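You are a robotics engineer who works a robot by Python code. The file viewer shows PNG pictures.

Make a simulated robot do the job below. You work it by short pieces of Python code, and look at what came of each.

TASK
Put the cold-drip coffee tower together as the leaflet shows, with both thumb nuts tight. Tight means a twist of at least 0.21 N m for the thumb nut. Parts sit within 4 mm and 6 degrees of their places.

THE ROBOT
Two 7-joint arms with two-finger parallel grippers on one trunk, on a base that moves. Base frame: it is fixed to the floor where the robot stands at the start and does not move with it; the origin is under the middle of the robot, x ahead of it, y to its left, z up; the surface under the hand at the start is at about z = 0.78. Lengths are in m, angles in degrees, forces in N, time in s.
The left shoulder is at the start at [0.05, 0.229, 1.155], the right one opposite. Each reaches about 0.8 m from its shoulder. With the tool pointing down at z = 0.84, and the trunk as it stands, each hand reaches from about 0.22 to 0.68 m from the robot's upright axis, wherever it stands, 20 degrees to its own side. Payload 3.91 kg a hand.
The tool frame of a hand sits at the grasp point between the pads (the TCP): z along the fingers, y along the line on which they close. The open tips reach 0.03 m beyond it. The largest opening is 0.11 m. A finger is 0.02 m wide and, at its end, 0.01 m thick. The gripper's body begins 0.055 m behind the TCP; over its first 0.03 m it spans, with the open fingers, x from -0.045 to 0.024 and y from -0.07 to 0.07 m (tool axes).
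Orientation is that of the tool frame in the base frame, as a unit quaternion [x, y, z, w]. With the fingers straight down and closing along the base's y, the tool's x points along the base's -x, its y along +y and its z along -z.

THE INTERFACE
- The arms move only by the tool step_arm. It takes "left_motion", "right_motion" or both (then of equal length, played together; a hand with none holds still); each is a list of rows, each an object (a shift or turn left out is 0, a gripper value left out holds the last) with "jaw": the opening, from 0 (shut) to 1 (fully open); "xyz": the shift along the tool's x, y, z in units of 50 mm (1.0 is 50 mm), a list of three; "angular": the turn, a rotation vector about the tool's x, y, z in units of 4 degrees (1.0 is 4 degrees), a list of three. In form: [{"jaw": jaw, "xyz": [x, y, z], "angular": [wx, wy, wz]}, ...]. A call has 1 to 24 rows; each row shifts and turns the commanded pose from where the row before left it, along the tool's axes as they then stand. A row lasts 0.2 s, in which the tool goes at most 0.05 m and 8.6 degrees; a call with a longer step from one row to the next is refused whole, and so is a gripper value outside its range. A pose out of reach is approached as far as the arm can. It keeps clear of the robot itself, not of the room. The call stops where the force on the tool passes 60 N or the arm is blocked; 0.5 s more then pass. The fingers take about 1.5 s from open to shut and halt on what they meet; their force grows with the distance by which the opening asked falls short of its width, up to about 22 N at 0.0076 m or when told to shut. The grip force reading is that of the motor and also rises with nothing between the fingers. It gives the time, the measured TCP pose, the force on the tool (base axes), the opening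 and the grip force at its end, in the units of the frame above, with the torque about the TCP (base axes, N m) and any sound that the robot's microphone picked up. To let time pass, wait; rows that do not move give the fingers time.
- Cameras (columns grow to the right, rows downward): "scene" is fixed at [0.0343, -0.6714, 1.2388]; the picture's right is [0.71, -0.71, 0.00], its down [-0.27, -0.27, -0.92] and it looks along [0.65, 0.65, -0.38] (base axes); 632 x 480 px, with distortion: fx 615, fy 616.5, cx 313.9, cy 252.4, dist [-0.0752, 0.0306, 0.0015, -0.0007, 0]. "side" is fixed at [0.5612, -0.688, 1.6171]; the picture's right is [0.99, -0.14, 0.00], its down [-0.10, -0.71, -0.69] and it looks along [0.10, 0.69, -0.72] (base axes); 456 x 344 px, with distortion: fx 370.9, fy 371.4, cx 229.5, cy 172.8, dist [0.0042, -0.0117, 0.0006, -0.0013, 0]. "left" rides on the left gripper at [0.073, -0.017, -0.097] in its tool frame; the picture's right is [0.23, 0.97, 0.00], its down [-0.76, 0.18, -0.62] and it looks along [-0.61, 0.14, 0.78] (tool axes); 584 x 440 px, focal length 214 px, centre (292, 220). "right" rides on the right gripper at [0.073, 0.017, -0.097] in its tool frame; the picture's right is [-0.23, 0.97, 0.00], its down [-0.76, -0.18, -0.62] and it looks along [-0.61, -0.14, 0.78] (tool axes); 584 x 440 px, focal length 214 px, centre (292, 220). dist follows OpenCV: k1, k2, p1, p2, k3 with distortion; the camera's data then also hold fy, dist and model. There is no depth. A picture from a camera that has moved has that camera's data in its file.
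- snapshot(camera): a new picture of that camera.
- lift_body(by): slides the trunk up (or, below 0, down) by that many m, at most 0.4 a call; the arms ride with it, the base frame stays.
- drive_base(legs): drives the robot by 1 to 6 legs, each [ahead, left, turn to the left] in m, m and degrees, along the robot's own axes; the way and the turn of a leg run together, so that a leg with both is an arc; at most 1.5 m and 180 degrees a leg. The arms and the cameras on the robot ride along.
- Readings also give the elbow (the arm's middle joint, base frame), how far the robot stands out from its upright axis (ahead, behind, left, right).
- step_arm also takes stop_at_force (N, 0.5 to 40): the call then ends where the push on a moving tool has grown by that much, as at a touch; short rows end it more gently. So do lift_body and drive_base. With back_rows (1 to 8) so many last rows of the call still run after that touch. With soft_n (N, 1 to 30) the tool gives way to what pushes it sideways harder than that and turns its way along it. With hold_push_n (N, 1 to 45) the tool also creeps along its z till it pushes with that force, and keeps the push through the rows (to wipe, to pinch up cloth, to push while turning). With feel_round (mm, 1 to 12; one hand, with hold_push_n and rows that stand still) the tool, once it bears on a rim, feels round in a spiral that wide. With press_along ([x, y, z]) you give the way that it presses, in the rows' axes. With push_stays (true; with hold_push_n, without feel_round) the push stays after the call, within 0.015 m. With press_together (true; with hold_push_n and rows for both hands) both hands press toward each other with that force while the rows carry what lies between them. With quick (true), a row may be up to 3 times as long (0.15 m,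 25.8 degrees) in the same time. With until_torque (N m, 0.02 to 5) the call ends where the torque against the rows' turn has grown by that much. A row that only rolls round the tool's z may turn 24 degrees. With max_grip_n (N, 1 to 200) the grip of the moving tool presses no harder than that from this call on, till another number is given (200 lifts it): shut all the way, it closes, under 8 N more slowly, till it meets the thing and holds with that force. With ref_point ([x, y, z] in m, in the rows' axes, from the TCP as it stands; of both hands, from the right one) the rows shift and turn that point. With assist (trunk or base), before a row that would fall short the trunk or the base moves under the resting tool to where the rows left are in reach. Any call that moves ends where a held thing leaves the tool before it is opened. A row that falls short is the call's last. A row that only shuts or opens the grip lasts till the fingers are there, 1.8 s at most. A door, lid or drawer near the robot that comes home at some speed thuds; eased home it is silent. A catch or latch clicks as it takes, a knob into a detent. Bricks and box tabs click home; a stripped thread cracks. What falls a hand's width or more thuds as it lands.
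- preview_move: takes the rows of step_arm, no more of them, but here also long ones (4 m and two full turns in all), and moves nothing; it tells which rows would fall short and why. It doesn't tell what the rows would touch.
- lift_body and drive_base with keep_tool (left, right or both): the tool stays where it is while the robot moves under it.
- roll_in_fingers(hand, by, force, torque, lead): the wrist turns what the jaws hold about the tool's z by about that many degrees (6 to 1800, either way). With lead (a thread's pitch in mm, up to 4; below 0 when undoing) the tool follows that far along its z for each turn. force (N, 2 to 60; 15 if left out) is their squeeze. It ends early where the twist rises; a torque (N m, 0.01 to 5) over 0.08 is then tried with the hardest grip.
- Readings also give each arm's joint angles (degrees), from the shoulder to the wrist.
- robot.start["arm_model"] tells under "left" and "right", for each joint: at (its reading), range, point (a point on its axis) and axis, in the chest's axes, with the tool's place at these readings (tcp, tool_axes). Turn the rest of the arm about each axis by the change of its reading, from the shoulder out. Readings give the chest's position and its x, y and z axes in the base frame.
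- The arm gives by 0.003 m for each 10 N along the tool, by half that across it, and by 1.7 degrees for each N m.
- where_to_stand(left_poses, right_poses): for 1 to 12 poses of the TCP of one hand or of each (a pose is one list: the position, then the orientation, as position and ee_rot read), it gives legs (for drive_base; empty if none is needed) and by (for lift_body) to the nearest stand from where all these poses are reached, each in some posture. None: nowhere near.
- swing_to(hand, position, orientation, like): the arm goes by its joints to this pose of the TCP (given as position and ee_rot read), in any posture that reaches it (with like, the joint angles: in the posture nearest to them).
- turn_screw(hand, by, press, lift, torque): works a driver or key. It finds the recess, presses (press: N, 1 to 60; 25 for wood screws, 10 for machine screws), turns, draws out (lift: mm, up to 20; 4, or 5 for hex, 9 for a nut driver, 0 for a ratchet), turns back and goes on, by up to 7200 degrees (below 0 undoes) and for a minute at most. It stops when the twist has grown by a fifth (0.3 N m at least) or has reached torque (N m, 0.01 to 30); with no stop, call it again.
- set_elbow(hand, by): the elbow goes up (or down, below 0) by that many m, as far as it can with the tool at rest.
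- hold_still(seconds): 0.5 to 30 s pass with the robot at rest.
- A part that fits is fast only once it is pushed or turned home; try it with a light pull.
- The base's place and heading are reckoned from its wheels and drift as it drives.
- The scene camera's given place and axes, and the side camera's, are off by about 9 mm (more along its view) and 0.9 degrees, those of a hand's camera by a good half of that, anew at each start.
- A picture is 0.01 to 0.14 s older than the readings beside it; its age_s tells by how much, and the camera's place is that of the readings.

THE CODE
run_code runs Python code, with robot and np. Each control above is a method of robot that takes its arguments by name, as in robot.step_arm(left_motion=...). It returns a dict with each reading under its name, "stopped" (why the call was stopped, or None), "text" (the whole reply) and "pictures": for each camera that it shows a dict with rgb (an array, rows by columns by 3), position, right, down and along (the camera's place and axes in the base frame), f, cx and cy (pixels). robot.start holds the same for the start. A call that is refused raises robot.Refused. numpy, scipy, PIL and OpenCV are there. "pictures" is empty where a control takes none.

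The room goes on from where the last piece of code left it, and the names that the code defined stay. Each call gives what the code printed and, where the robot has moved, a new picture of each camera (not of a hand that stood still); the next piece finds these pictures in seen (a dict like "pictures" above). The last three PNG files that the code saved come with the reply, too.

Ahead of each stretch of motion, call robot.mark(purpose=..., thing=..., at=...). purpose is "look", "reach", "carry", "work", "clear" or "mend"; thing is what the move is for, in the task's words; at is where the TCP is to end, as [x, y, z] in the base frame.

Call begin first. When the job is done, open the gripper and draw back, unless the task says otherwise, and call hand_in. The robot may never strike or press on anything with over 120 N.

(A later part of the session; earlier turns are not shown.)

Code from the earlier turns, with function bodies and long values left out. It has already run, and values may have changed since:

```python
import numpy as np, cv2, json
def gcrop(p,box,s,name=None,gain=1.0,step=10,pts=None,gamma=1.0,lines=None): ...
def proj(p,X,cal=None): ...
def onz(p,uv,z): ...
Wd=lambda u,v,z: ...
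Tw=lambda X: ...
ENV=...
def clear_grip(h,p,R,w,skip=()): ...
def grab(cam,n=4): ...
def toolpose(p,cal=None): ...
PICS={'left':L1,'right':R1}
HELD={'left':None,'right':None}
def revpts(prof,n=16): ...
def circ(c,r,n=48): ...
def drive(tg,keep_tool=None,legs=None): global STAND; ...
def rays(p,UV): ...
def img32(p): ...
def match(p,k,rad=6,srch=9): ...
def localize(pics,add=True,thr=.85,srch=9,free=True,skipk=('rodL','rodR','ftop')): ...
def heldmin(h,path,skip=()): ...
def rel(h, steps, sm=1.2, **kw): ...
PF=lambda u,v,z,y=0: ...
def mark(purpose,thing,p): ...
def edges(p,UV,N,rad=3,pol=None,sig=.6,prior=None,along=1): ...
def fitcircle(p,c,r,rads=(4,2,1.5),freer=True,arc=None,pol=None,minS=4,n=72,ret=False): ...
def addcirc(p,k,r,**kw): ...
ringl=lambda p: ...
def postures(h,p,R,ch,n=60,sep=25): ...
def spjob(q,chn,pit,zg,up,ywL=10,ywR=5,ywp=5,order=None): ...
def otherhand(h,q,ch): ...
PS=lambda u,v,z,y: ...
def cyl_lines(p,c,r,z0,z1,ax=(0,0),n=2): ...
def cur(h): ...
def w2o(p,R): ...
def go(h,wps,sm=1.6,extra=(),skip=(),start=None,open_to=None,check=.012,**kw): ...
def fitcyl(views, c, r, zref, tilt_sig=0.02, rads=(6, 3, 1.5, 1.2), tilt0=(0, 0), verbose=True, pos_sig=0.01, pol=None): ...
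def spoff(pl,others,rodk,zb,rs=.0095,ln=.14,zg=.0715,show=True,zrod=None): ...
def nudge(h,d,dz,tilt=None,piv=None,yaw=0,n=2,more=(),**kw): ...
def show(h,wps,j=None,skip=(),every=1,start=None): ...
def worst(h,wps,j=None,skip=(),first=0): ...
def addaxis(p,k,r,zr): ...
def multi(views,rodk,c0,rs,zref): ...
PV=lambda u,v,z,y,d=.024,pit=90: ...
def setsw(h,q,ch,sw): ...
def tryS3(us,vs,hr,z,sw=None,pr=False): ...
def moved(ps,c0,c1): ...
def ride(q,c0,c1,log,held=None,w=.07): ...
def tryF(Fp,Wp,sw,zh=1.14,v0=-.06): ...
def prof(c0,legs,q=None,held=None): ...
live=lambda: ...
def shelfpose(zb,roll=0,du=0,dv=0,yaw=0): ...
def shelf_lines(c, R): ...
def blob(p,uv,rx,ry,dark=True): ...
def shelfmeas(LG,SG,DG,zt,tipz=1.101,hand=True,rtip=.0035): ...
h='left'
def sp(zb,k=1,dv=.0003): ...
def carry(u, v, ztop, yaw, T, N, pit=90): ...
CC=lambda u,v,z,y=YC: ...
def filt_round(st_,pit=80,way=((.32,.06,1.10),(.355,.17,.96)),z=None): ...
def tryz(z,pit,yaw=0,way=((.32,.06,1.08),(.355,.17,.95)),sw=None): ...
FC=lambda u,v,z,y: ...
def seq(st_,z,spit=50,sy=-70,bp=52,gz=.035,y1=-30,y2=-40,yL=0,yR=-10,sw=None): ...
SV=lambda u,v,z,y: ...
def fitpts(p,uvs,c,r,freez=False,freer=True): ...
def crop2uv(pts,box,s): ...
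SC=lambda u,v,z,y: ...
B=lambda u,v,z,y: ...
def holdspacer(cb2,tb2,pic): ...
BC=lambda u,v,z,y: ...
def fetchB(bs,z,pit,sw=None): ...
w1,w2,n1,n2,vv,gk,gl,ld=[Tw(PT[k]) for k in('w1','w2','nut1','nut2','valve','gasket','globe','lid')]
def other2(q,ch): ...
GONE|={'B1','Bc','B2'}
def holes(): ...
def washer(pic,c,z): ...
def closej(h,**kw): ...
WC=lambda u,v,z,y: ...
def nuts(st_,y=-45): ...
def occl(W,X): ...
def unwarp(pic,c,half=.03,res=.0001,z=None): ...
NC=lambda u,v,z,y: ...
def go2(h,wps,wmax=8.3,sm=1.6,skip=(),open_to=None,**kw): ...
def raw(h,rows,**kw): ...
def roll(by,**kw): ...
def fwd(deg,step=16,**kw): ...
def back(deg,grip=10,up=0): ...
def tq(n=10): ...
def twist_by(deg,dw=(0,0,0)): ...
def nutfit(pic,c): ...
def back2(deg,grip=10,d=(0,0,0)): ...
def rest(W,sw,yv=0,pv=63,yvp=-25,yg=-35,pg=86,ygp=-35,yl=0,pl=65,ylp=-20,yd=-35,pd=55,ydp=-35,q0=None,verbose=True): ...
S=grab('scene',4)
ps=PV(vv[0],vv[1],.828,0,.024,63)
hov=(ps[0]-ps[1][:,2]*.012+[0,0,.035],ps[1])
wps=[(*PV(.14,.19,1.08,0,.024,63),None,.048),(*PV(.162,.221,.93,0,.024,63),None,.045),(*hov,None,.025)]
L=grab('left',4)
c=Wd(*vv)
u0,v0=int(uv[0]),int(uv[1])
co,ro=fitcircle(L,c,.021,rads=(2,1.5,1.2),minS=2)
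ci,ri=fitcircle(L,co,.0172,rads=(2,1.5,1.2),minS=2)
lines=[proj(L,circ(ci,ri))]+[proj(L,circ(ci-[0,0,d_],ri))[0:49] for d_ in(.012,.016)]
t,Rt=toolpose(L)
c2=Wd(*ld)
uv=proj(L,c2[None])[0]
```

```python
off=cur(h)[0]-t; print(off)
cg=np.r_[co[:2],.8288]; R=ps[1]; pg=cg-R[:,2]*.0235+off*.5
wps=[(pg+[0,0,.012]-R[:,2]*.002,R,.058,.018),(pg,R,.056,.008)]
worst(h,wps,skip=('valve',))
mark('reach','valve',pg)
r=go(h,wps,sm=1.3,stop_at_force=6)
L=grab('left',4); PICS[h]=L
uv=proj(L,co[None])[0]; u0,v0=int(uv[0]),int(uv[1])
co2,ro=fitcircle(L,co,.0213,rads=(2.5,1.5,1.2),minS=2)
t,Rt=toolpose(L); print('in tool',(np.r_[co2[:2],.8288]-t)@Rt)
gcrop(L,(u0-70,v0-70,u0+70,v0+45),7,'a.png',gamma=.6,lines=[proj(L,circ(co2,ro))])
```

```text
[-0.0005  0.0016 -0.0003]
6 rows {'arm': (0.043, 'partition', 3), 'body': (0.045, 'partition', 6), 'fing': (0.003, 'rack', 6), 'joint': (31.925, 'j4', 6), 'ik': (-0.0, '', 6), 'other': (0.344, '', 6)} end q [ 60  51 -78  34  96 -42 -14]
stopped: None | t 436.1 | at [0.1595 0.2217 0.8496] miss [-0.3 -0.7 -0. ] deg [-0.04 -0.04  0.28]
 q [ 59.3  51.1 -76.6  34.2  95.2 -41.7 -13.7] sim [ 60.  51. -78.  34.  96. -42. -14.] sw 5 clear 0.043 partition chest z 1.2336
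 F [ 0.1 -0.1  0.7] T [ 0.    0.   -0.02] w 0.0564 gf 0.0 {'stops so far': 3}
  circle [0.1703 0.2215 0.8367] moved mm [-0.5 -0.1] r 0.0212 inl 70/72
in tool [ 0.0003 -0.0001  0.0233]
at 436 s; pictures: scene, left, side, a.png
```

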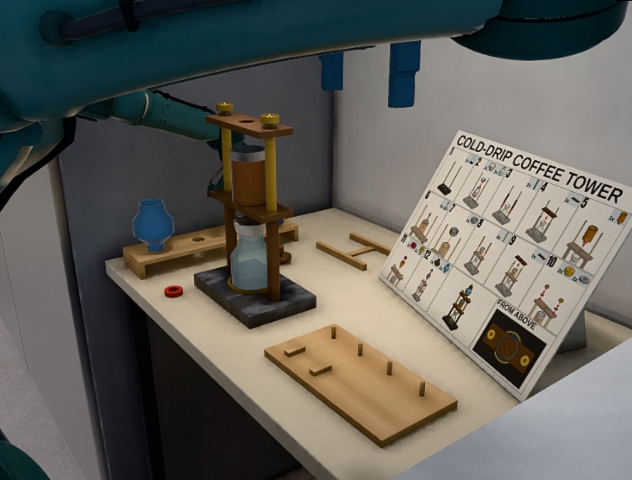

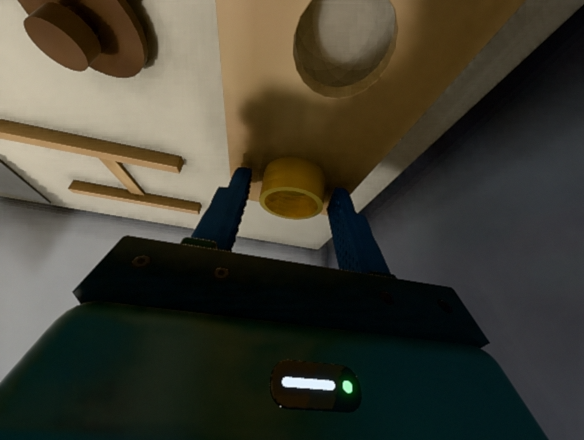

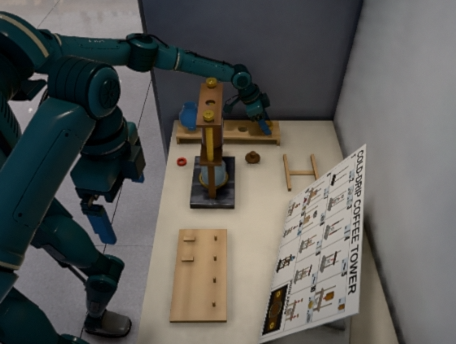

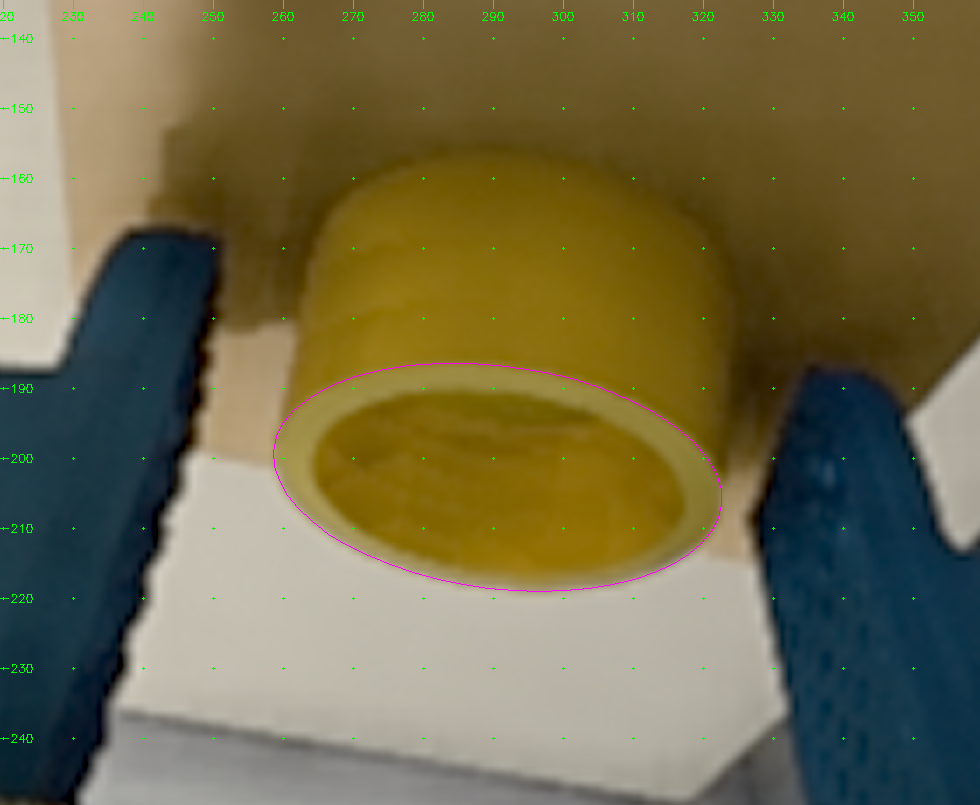

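```python
r=closej(h,max_grip_n=200)
L=grab('left',4); PICS[h]=L; LV0=L
co3,ro=fitcircle(L,co2,.0212,rads=(2,1.5,1.2),minS=2,arc=(100,260))
co3,ro=fitcircle(L,co2,.0176,rads=(2,1.5,1.2),minS=2)
t,Rt=toolpose(L); VT=(co3-t)@Rt; VN=Rt.T@[0,0,1.]; print(VT,VN)
HELD[h]=(revpts([(.0212,0),(.0212,-.021),(.011,-.021),(.011,-.04),(.004,-.055)])+co3-t)@Rt
ENV.pop('valve'); GONE.add('valve')
VC=lambda u,v,z,y,pit=63: carry(u,v,z,y,VT,VN,pit)
p,R=cur(h)
wps=[(p+[0,0,.012],R,None,.01),(p+[0,0,.05],R,None,.025),(*VC(.135,.19,1.07,-6),None,.048),(*VC(.085,.11,1.165,-14),None,.045),(*VC(.015,.015,1.168,-24),None,.04),(*VC(0,0,1.15,-25),None,.018)]
worst(h,wps,first=4); path,q=show(h,wps,every=2)
gcrop(L,(u0-70,v0-70,u0+70,v0+45),7,'a.png',gamma=.6,lines=[proj(L,circ(co3,ro))])
```

```text
stopped: None | t 437.2 | at [0.1597 0.2223 0.8495]
 q [ 59.3  51.  -76.5  33.9  95.2 -41.7 -13.9] sim None sw 5 clear 0.043 partition chest z 1.2336
 F [ 0.3 -0.   0. ] T [-0.01  0.01  0.01] w 0.0416 gf 22.5 {'left_mean force': [0.25, 0.19, 0.17], 'right_mean force': [0.31, -0.22, 0.1], 'stops so far': 3}
  circle [0.1702 0.222  0.8367] moved mm [-0.   0.5] r 0.0214 inl 68/72
  circle [0.1703 0.222  0.8367] moved mm [0.  0.5] r 0.0178 inl 55/72
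[-0.0032  0.0001  0.0161] [-0.4544 -0.0012 -0.8908]
16 rows {'arm': (0.036, 'partition', 14), 'body': (0.045, 'partition', 3), 'joint': (26.586, 'j4', 16), 'ik': (-0.0, '', 16), 'other': (0.298, '', 16), 'fing': (0.04, 'nutL', 16), 'held': (0.014, 'shelfB', 16)} end q [ 90  79 -71 117  89 -82  23]
 1 [0.16  0.222 0.853] [ 60  52 -77  35  95 -42 -13] sw   5 el [-0.2   0.16  1.13] arm 0.043 partition body 0.045 partition fing 0.006 rack held -0.016 rack  
 3 [0.16  0.222 0.886] [ 63  56 -78  43  92 -45  -8] sw   5 el [-0.21  0.17  1.15] arm 0.043 partition body 0.045 partition fing 0.039 rack held 0.002 rack  
 5 [0.148 0.211 0.964] [ 70  66 -79  59  87 -53   0] sw   2 el [-0.23  0.21  1.19] arm 0.051 partition body 0.053 partition fing 0.076 partition held 0.080 rack  
 7 [0.13  0.196 1.055] [ 79  72 -77  71  85 -65   3] sw  -4 el [-0.26  0.22  1.22] arm 0.041 partition body 0.066 partition fing 0.089 partition held 0.109 partition  
 9 [0.102 0.155 1.126] [ 86  75 -74  83  84 -75   7] sw -10 el [-0.27  0.23  1.23] arm 0.037 partition body 0.077 nutL fing 0.080 shelfB held 0.086 shelfB  
11 [0.066 0.101 1.176] [ 91  76 -71  94  86 -84  11] sw -14 el [-0.28  0.24  1.24] arm 0.037 partition body 0.113 nutL fing 0.065 nutL held 0.052 shelfB  
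13 [0.02  0.039 1.18 ] [ 92  78 -70 108  89 -85  18] sw -13 el [-0.29  0.24  1.24] arm 0.036 partition body 0.116 nutL fing 0.051 nutL held 0.030 nutL  
15 [-0.006  0.007  1.166] [ 91  79 -71 116  89 -83  22] sw -11 el [-0.29  0.24  1.24] arm 0.036 partition body 0.103 nutL fing 0.041 nutL held 0.018 shelfB  
16 [-0.009  0.004  1.163] [ 90  79 -71 117  89 -82  23] sw -10 el [-0.29  0.24  1.24] arm 0.036 partition body 0.100 nutL fing 0.040 nutL held 0.014 shelfB
at 437 s; pictures: scene, left, side, a.png
```

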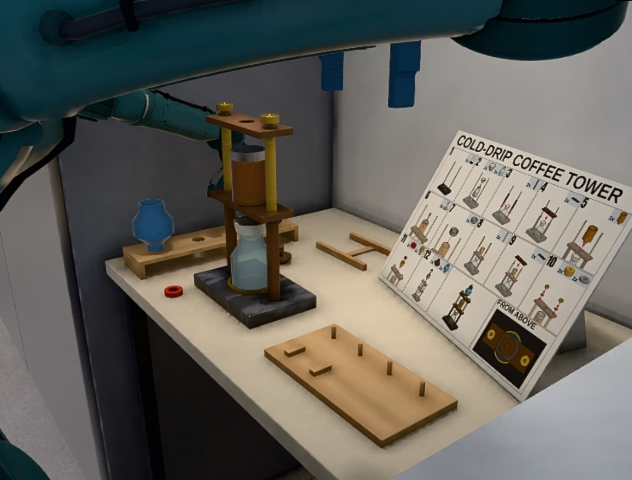

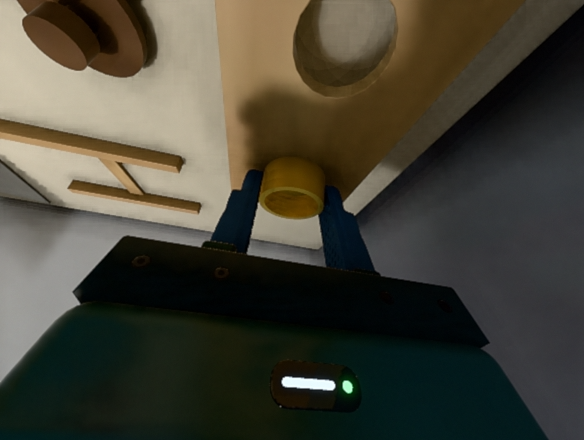

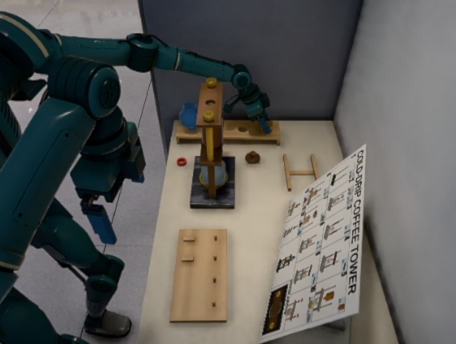

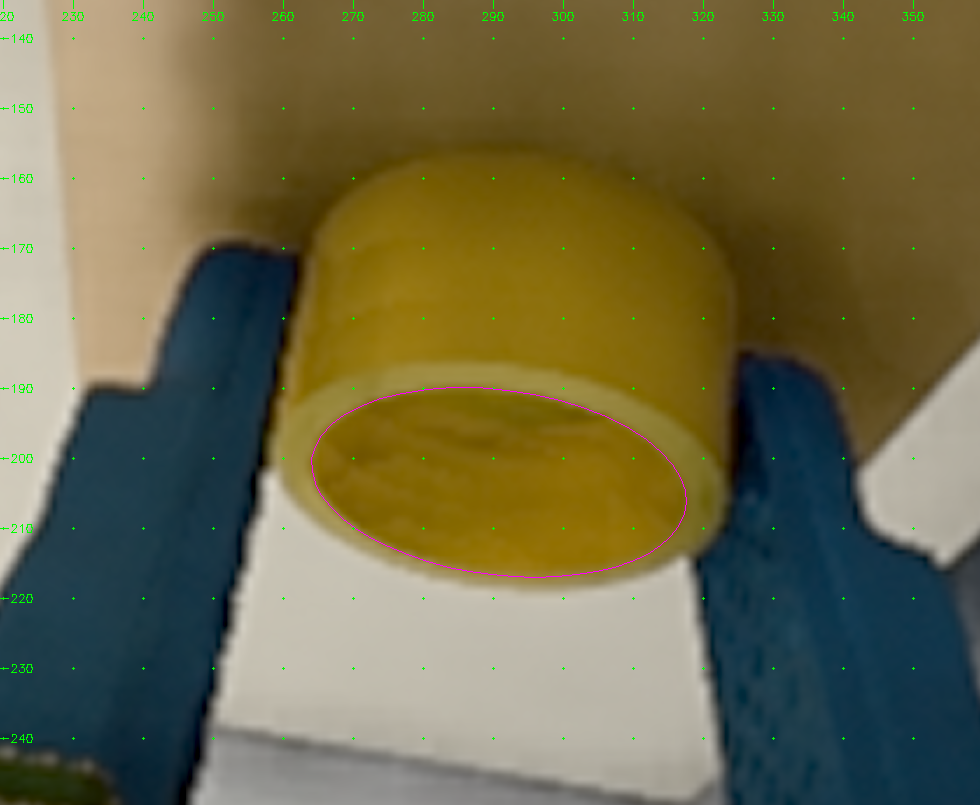

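```python
mark('carry','valve',VC(0,0,1.102,-25)[0])
r=go(h,wps)
L=grab('left',4); PICS[h]=L; S=grab('scene',4); D=grab('side',4)
t,Rt=toolpose(L); c=t+Rt@VT; print(Tw(c),Tw(t),Tw(cur(h)[0]))
hole=Wd(0,0,1.083)
lines=[proj(L,circ(c,.0212)),proj(L,circ(c-[0,0,.021],.0212)),proj(L,circ(c-[0,0,.03],.011)),proj(L,circ(hole,.0124))]
gcrop(L,(235,85,345,225),7,'a.png',gamma=.6,lines=lines)
gcrop(S,(205,55,295,140),10,'b.png',gamma=.6)
gcrop(D,(185,60,235,125),13,'c.png',gamma=.6)
```

```text
stopped: None | t 440.8 | at [-0.0083  0.0059  1.1628] miss [ 0.9  1.7 -0.1] deg [0.04 0.07 0.16]
 q [ 88.4  79.3 -68.8 117.1  88.6 -82.6  22.3] sim [ 90.  79. -71. 117.  89. -82.  23.] sw -11 clear 0.036 partition chest z 1.2341
 F [ 0.6  0.3 -1.3] T [ 0.04 -0.    0.  ] w 0.0416 gf 21.8 {'stops so far': 3}
[0.0013 0.0016 1.1499] [-0.008   0.0058  1.1628] [-0.0089  0.0048  1.1628]
at 441 s; pictures: scene, left, side, a.png, b.png, c.png
```

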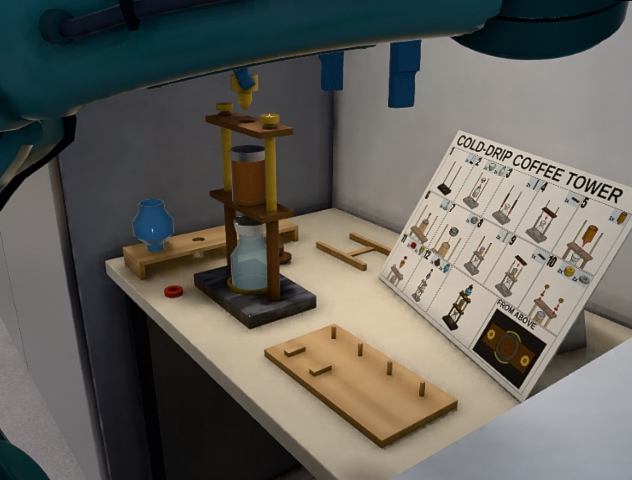

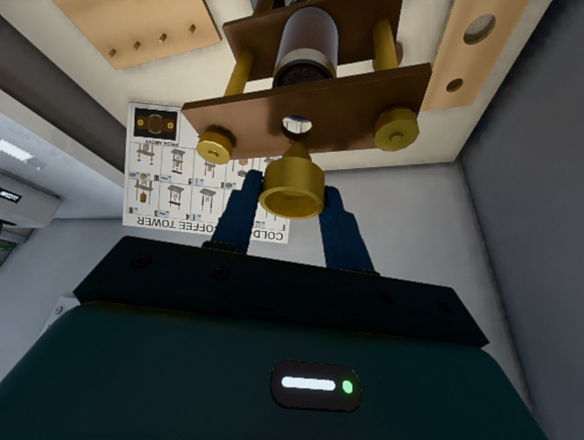

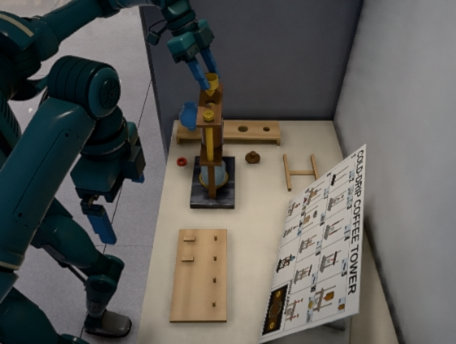

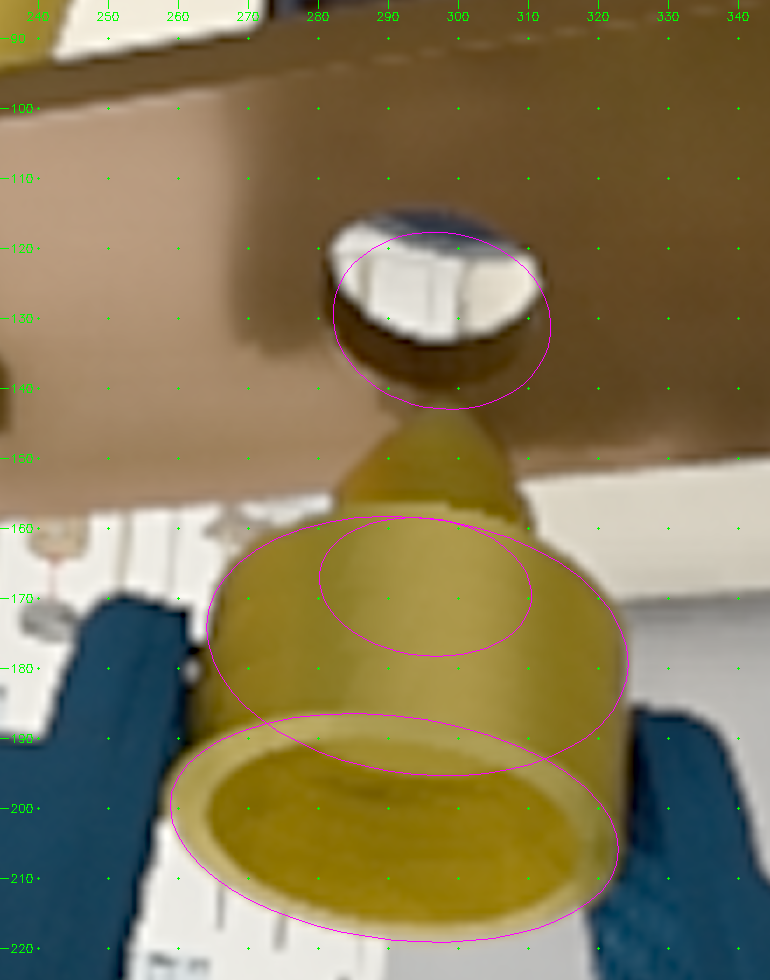

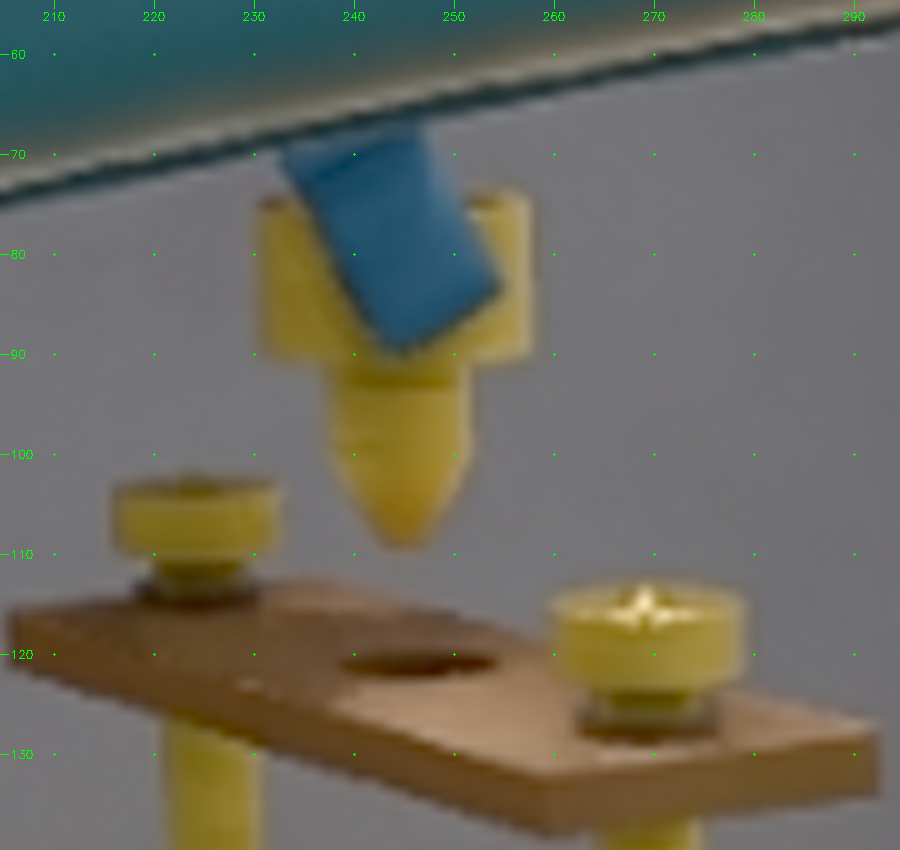

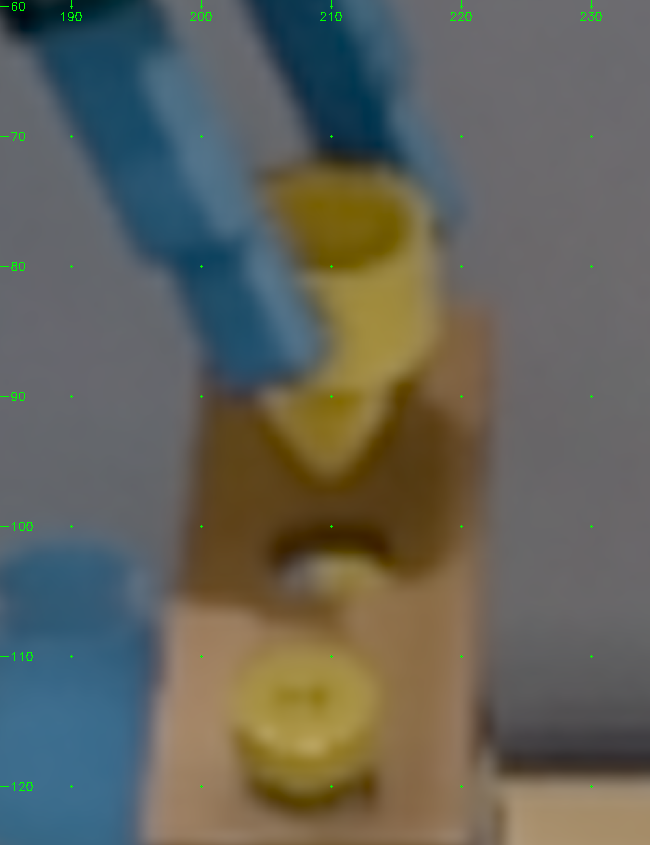

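```python
for z in(1.081,1.083,1.085):
    c0=onz(L,(296.5,127.3),z); ch_,rh=fitcircle(L,c0,.0124,rads=(1.5,1.2),minS=2)
print(proj(S,np.array([c,c-[0,0,.052],Wd(0,0,1.081)])),proj(D,np.array([c,c-[0,0,.052],Wd(0,0,1.081)])))
for nm,uv_ in(('R',(213,152)),('L',(397,134))):
    for z in (1.101,1.103):
        print(nm,z); fitcircle(L,onz(L,uv_,z),.0138,rads=(3,1.5,1.2),minS=2)
gcrop(L,(185,90,430,175),4,'a.png',gamma=.6,lines=[proj(L,circ(ch_,rh))])
```

```text
circle [-0.0013 -0.0014  1.081 ] moved mm [ 0.8 -0.7] r 0.0124 inl 53/72
  circle [-0.003  -0.0008  1.083 ] moved mm [ 0.8 -0.7] r 0.0122 inl 53/72
  circle [-0.0046 -0.0002  1.085 ] moved mm [ 0.8 -0.7] r 0.0120 inl 54/72
[[244.3575  75.3112]
 [245.5587 109.7905]
 [245.7554 120.9854]] [[209.3026  77.0533]
 [210.1051  95.6545]
 [209.8114 101.7612]]
R 1.101
  circle [-0.0028 -0.0696  1.101 ] moved mm [ 1.1 -0.7] r 0.0136 inl 69/72
R 1.103
  circle [-0.0047 -0.0678  1.103 ] moved mm [ 1.1 -0.7] r 0.0134 inl 69/72
L 1.101
  circle [-0.0027  0.0692  1.101 ] moved mm [ 1.8 -0.7] r 0.0135 inl 68/72
L 1.103
  circle [-0.0046  0.0687  1.103 ] moved mm [ 1.8 -0.7] r 0.0133 inl 68/72
at 441 s; pictures: a.png
```

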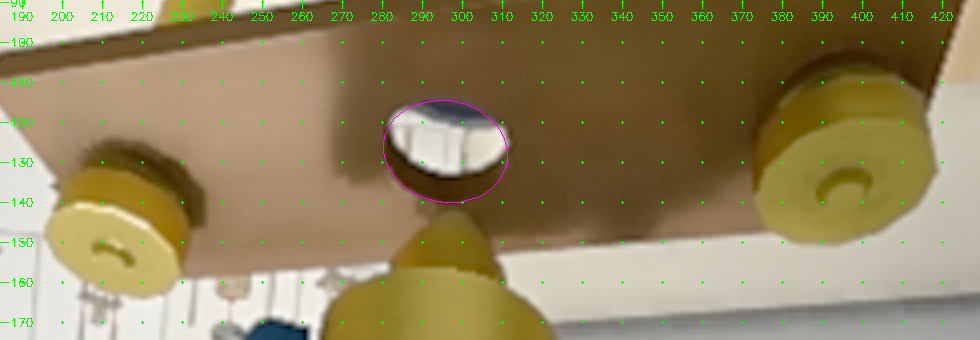

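```python
r=nudge(h,[-.0003,-.0021],-.012,n=2,more=[(-.028,.005),(-.011,.002)],stop_at_force=3.5)
L=grab('left',4); PICS[h]=L; S=grab('scene',4); D=grab('side',4)
t,Rt=toolpose(L); c=t+Rt@VT; print(Tw(c),Tw(t),Tw(cur(h)[0]))
gcrop(L,(235,115,345,225),7,'a.png',gamma=.6)
gcrop(S,(205,75,295,150),10,'b.png',gamma=.6)
```

```text
stopped: stopped in row 15 (left hand): the force on the tool changed by as much as was asked; the commanded pose now lies on the row's line, as far along as the tool got | t 444.5 | at [-0.0085  0.0036  1.115 ] miss [0.7 0.9 3.2] deg [-0.05 -0.02  0.12]
 q [ 82.4  81.1 -71.7 119.6  83.9 -75.   23.2] sim [ 83.  81. -73. 120.  83. -74.  24.] sw -7 clear 0.039 partition chest z 1.2341
 F [-0.1  0.7  1.2] T [-0.01 -0.04 -0.01] w 0.0416 gf 21.7 {'stops so far': 3, 'stopped in row 15 (left hand)': "the force on the tool changed by as much as was asked; the commanded pose now lies on the row's line, as far along as the tool got"}
[ 0.0012 -0.0008  1.1023] [-0.0081  0.0034  1.1152] [-0.0085  0.0036  1.115 ]
at 445 s; pictures: scene, left, side, a.png, b.png
```

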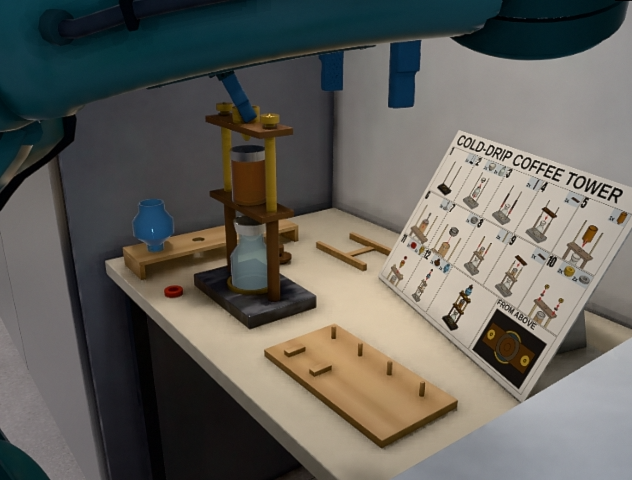

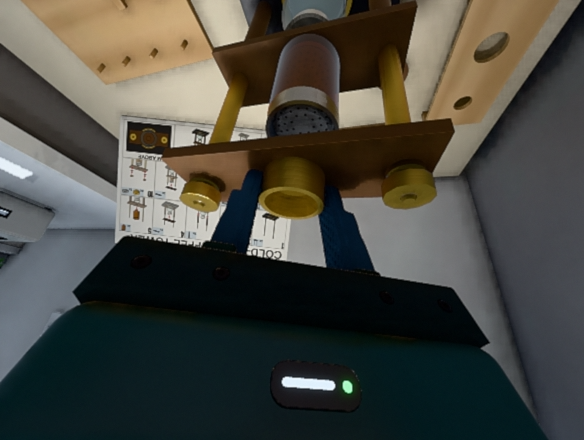

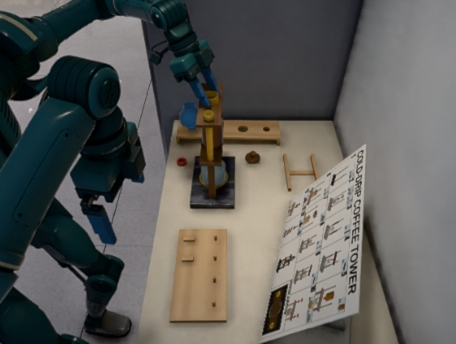

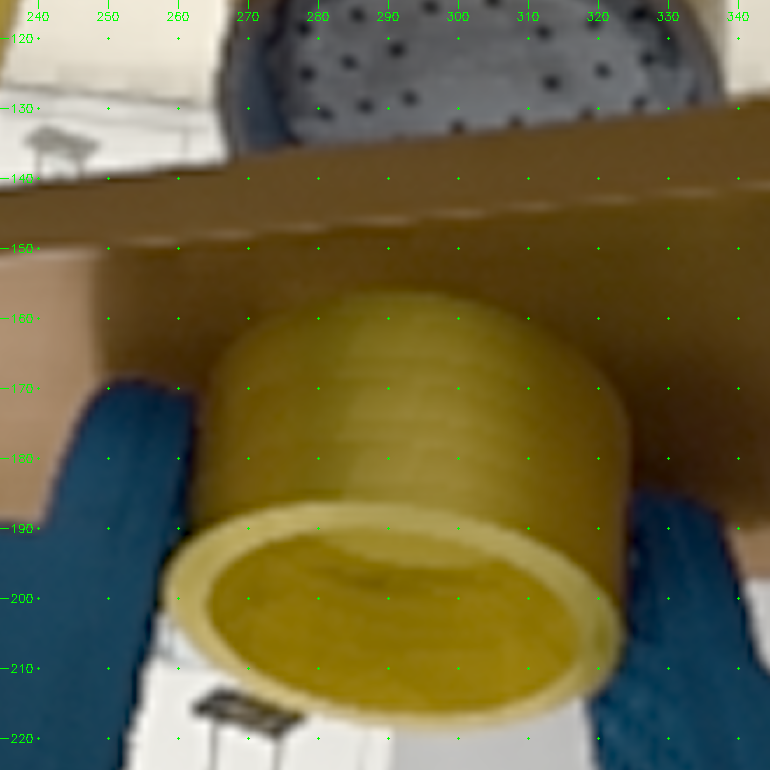

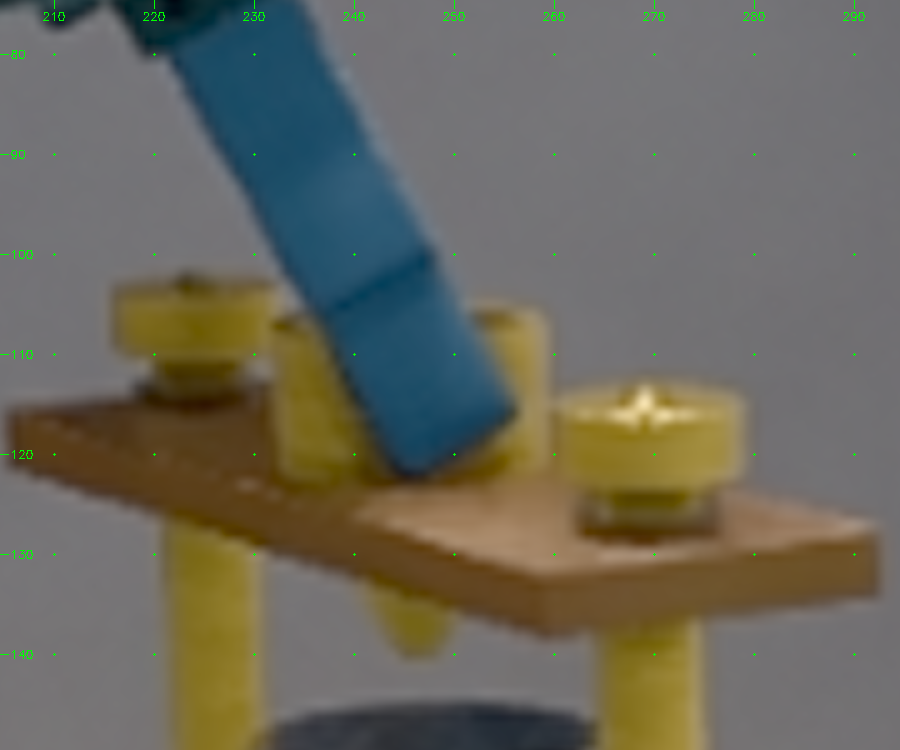

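```python
VALVE=c.copy(); ENV['valve2']=('c',0,0,.0215,1.081,1.103)
p,R=cur(h)
def gplan(yg,pg,zz=.822):
    return [(p+[0,0,.03],R,None,.022),(*PV(-.06,.04,1.135,(yg-25)/2,.027,70),.05,.04),(*PV(-.12,.085,1.06,yg,.027,pg-8),None,.045),(*PV(gk[0]-.004,gk[1],.90,yg,.027,pg),None,.048),(*PV(gk[0],gk[1],zz,yg,.027,pg),.05,.03)]
for yg in(-45,-35,-20,-5):
    for pg in(84,90):
        print(yg,pg,end=' '); worst(h,gplan(yg,pg,.787),j=.055,first=1,skip=('gasket','table'))
```

```text
-45 84 15 rows {'arm': (0.037, 'partition', 2), 'body': (0.029, 'globe', 15), 'joint': (16.993, 'j4', 7), 'ik': (-0.0, '', 15), 'other': (0.3, '', 1), 'fing': (0.008, 'valve2', 2)} end q [  58   80 -101  106   70  -46   -3]
-45 90 15 rows {'arm': (0.028, 'shelfB', 12), 'body': (0.026, 'shelfA', 13), 'joint': (18.29, 'j4', 7), 'ik': (-0.0, '', 15), 'other': (0.3, '', 1), 'fing': (0.008, 'valve2', 2)} end q [ 57  77 -98 105  70 -54  -1]
-35 84 15 rows {'arm': (0.037, 'partition', 2), 'body': (0.029, 'globe', 15), 'joint': (15.253, 'j4', 7), 'ik': (-0.0, '', 15), 'other': (0.3, '', 1), 'fing': (0.008, 'valve2', 2)} end q [  58   80 -101  107   68  -46    9]
-35 90 15 rows {'arm': (0.028, 'shelfB', 12), 'body': (0.025, 'shelfA', 13), 'joint': (17.347, 'j4', 7), 'ik': (-0.0, '', 15), 'other': (0.3, '', 1), 'fing': (0.008, 'valve2', 2)} end q [ 57  77 -98 105  70 -54   9]
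-20 84 15 rows {'arm': (0.037, 'partition', 2), 'body': (0.036, 'globe', 14), 'joint': (12.94, 'j4', 7), 'ik': (-0.0, '', 15), 'other': (0.3, '', 1), 'fing': (0.008, 'valve2', 2)} end q [  58   80 -101  108   65  -47   27]
-20 90 15 rows {'arm': (0.028, 'shelfB', 12), 'body': (0.029, 'shelfA', 13), 'joint': (16.106, 'j4', 7), 'ik': (-0.0, '', 15), 'other': (0.3, '', 1), 'fing': (0.008, 'valve2', 2)} end q [ 58  77 -98 105  70 -54  24]
-5 84 15 rows {'arm': (0.037, 'partition', 2), 'body': (0.038, 'globe', 15), 'joint': (11.146, 'j4', 7), 'ik': (-0.0, '', 15), 'other': (0.3, '', 1), 'fing': (0.008, 'valve2', 2)} end q [  58   80 -101  108   62  -48   44]
-5 90 15 rows {'arm': (0.028, 'shelfB', 12), 'body': (0.034, 'shelfA', 13), 'joint': (15.156, 'j4', 7), 'ik': (-0.0, '', 15), 'other': (0.3, '', 1), 'fing': (0.008, 'valve2', 2)} end q [ 58  77 -98 105  70 -54  39]
at 445 s; pictures: none, as the robot has not moved
```

```python
YG,PG=-25,86
wps=gplan(YG,PG,.822)
w=worst(h,wps+[(*PV(gk[0],gk[1],.787,YG,.027,PG),None,.03),(*PV(gk[0],gk[1],.85,YG,.027,PG),None,.04),(*PV(-.11,.07,1.07,YG,.027,PG-4),None,.045),(*PV(-.06,.035,1.135,YG,.027,PG-2),None,.04),(*PV(0,0,1.125,YG,.027,PG),None,.03)],j=.055,first=1,skip=('gasket','table'))
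assert w['joint']>8 and w['arm']>.025
mark('clear','valve',wps[0][0])
r=go(h,wps[:1],open_to=.056,sm=1.0) if False else None
mark('reach','gasket',PV(gk[0],gk[1],.787,YG,.027,PG)[0])
r=go(h,wps,open_to=.056)
L=grab('left',4); PICS[h]=L
c=Wd(*gk); uv=proj(L,c[None])[0]; print(uv); u0,v0=int(uv[0]),int(uv[1])
gcrop(L,(u0-45,v0-40,u0+45,v0+40),9,'a.png',gamma=.7,lines=[proj(L,circ(c,.0155)),proj(L,circ(c-[0,0,.008],.0155))])
S=grab('scene',4); gcrop(S,(205,85,295,150),10,'b.png',gamma=.6)
```

```text
26 rows {'arm': (0.037, 'partition', 2), 'body': (0.033, 'shelfA', 15), 'joint': (9.591, 'j6', 26), 'ik': (-0.0, '', 26), 'other': (0.291, '', 26), 'fing': (0.009, 'valve2', 2)} end q [  90   64  -71  101   93 -105   22]
stopped: None | t 448.1 | at [-0.1117  0.0875  0.8493] miss [-2.2 -0.6  0.4] deg [ 0.02 -0.02 -0.37]
 q [ 54.6  83.3 -91.  111.5  69.4 -54.6  18.1] sim [ 61.  83. -98. 111.  70. -54.  19.] sw 20 clear 0.041 partition chest z 1.2341
 F [0.3 0.1 0. ] T [-0.01 -0.01  0.01] w 0.0504 gf 0.1 {'stops so far': 3}
[294.7415 170.5791]
at 448 s; pictures: scene, left, side, a.png, b.png
```

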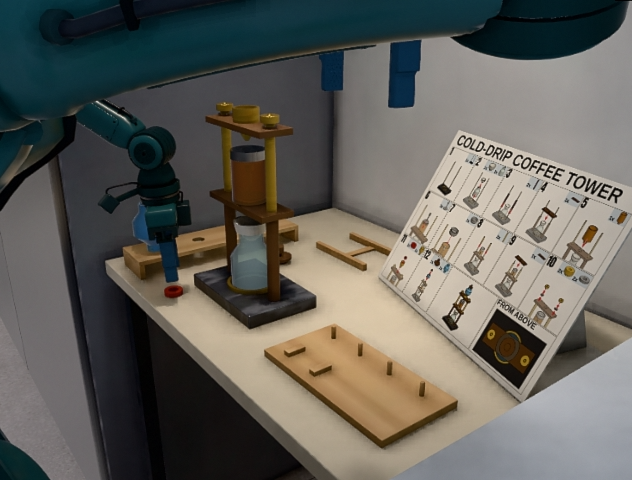

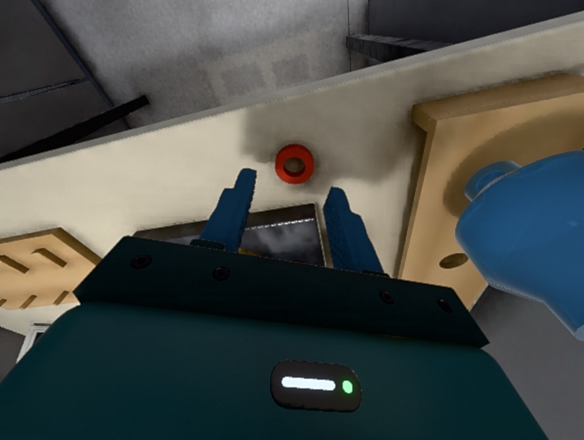

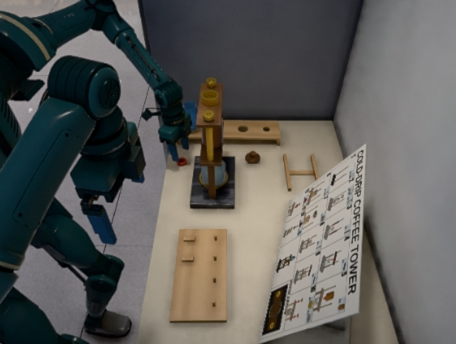

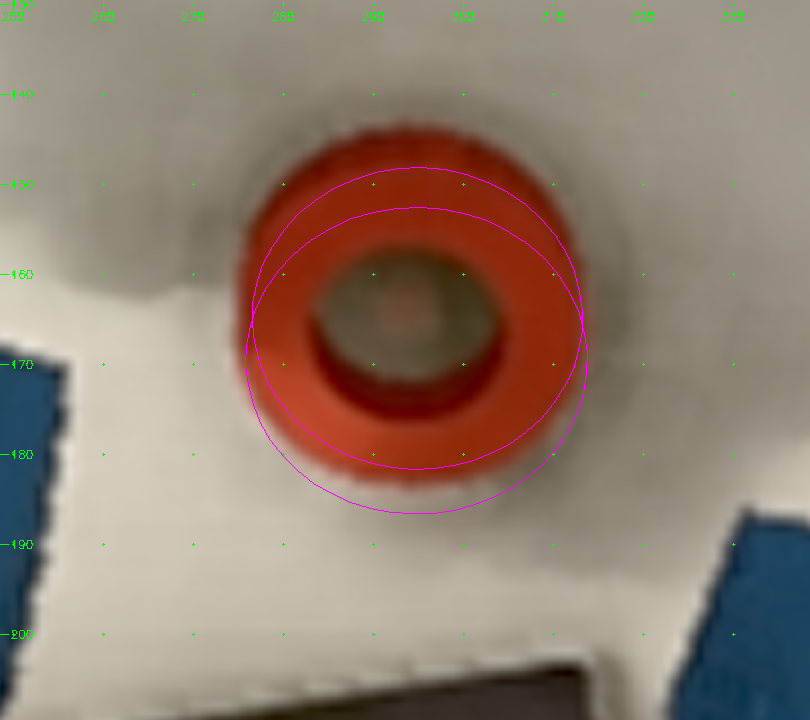

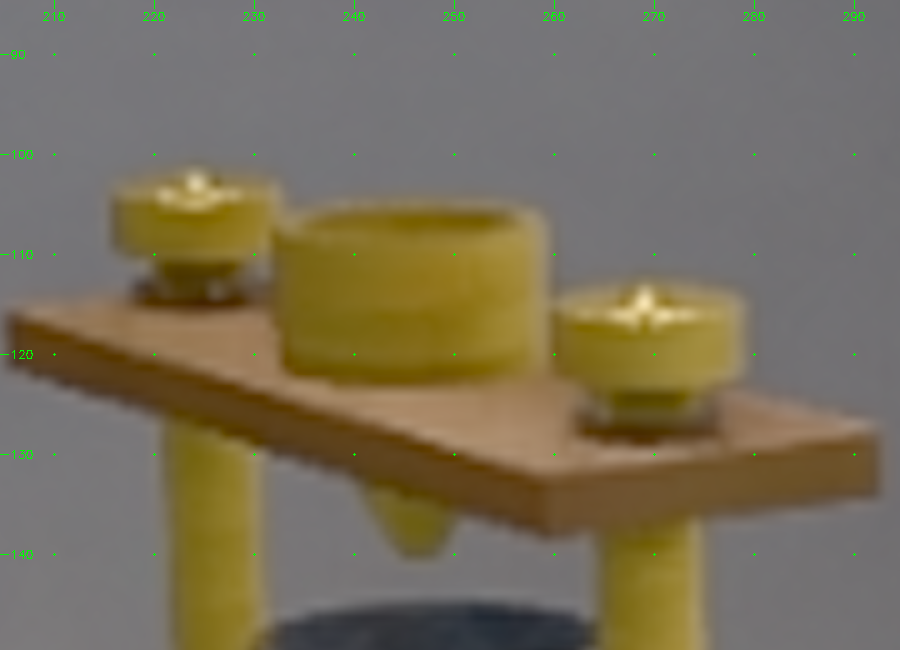

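```python
for z in(.7875,.789):
    c0=onz(L,(294,166.8),z)
    co,ro=fitcircle(L,c0,.016,rads=(2,1.5,1.2),arc=(-100,50),minS=2)
    ci,ri=fitcircle(L,co,.0088,rads=(1.5,1.2),minS=2)
    for zb in(.779,.780,.781,.782):
        cb,rb=fitcircle(L,np.r_[ci[:2],zb],ro,rads=(2,1.5,1.2),arc=(80,230),minS=2,freer=False)
S=grab('scene',4); gcrop(S,(150,255,200,305),16,'b.png',gamma=.7,lines=[proj(S,circ(c,.016)),proj(S,circ(c-[0,0,.008],.016))])
t,Rt=toolpose(L); print(Tw(t),Tw(cur(h)[0]))
print(proj(S,np.array([t+Rt@[0,-.025,.03],t+Rt@[0,-.035,.03]])))
```

```text
circle [-0.1103  0.0872  0.7875] moved mm [0.1 0. ] r 0.0160 inl 72/72
  circle [-0.1102  0.087   0.7875] moved mm [ 0.1 -0.2] r 0.0089 inl 72/72
  circle [-0.1103  0.0871  0.779 ] moved mm [-0.   0.1] r 0.0160 inl 72/72
  circle [-0.1107  0.0872  0.78  ] moved mm [-0.4  0.2] r 0.0160 inl 72/72
  circle [-0.111   0.0872  0.781 ] moved mm [-0.8  0.3] r 0.0160 inl 72/72
  circle [-0.1114  0.0873  0.782 ] moved mm [-1.2  0.3] r 0.0160 inl 72/72
  circle [-0.1111  0.0874  0.789 ] moved mm [0.1 0. ] r 0.0159 inl 72/72
  circle [-0.111   0.0871  0.789 ] moved mm [ 0.1 -0.2] r 0.0088 inl 72/72
  circle [-0.1104  0.0871  0.779 ] moved mm [ 0.6 -0. ] r 0.0159 inl 72/72
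  circle [-0.1108  0.0872  0.78  ] moved mm [0.2 0.1] r 0.0159 inl 72/72
  circle [-0.1112  0.0873  0.781 ] moved mm [-0.2  0.2] r 0.0159 inl 72/72
  circle [-0.1116  0.0874  0.782 ] moved mm [-0.6  0.2] r 0.0159 inl 72/72
[-0.1117  0.0867  0.8498] [-0.1103  0.0879  0.8491]
[[170.4089 279.3454]
 [170.1725 281.8059]]
at 448 s; pictures: b.png
```

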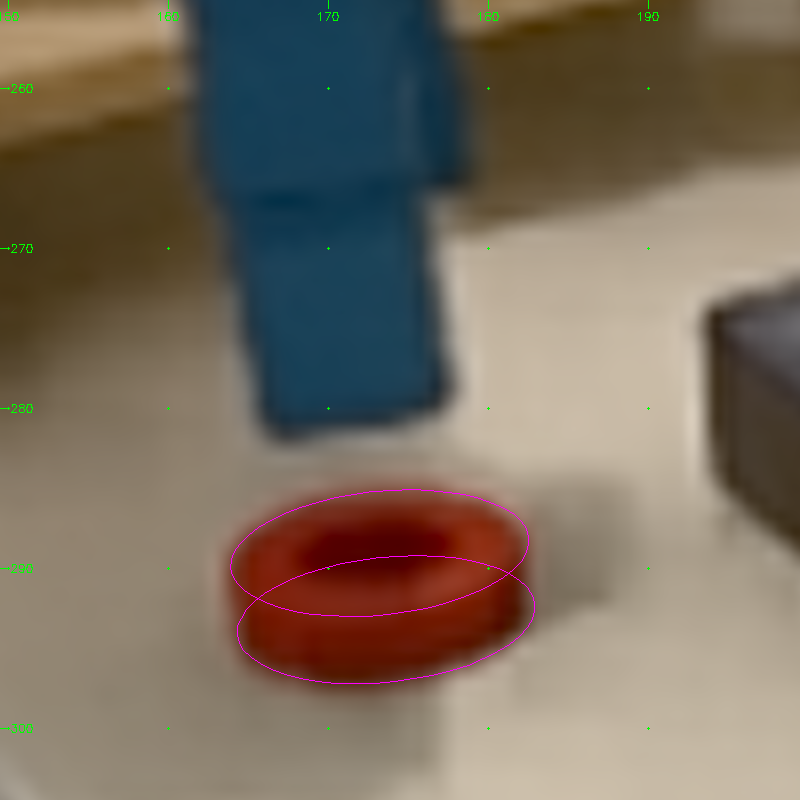

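```python
cg=Wd(-.1107,.0872,.7838); R=PV(0,0,0,YG,0,PG)[1]; off=cur(h)[0]-t
pg=cg-R[:,2]*.03+off*.35
wps=[(pg+[0,0,.01],R,.046,.016),(pg,R,.044,.007)]
worst(h,wps,skip=('gasket',))
r=go(h,wps,sm=1.3,stop_at_force=5)
L=grab('left',4); PICS[h]=L; S=grab('scene',4)
c=Wd(-.1108,.0872,.7888); uv=proj(L,c[None])[0]; u0,v0=int(uv[0]),int(uv[1])
ci,ri=fitcircle(L,c,.0088,rads=(2,1.5,1.2),minS=2); co,ro=fitcircle(L,ci,.016,rads=(2,1.5,1.2),arc=(-100,50),minS=2)
t,Rt=toolpose(L); print('in tool',(ci-t)@Rt)
gcrop(L,(u0-55,v0-45,u0+55,v0+40),8,'a.png',gamma=.7,lines=[proj(L,circ(ci,ri))])
gcrop(S,(150,265,200,310),16,'b.png',gamma=.7)
```

```text
5 rows {'arm': (0.038, 'partition', 5), 'body': (0.034, 'globe', 2), 'fing': (0.002, 'table', 5), 'joint': (33.059, 'j4', 1), 'ik': (-0.0, '', 5), 'other': (0.343, '', 1)} end q [ 52  80 -93 107  67 -50  20]
stopped: None | t 450.0 | at [-0.1123  0.089   0.8127] miss [-0.2  0.5 -0.8] deg [0.1  0.01 0.  ]
 q [  58.9   79.7 -101.2  107.1   67.3  -48.8   20. ] sim [ 52.  80. -93. 107.  67. -50.  20.] sw 24 clear 0.038 partition chest z 1.2329
 F [-0.9 -0.3  1. ] T [ 0.01 -0.01  0.  ] w 0.0442 gf 0.0 {'stops so far': 3}
  circle [-0.1096  0.0882  0.7888] moved mm [1.2 1. ] r 0.0088 inl 72/72
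  circle [-0.1095  0.0883  0.7888] moved mm [0.1 0.1] r 0.0156 inl 72/72
in tool [-0.0002 -0.0002  0.024 ]
at 450 s; pictures: scene, left, side, a.png, b.png
```

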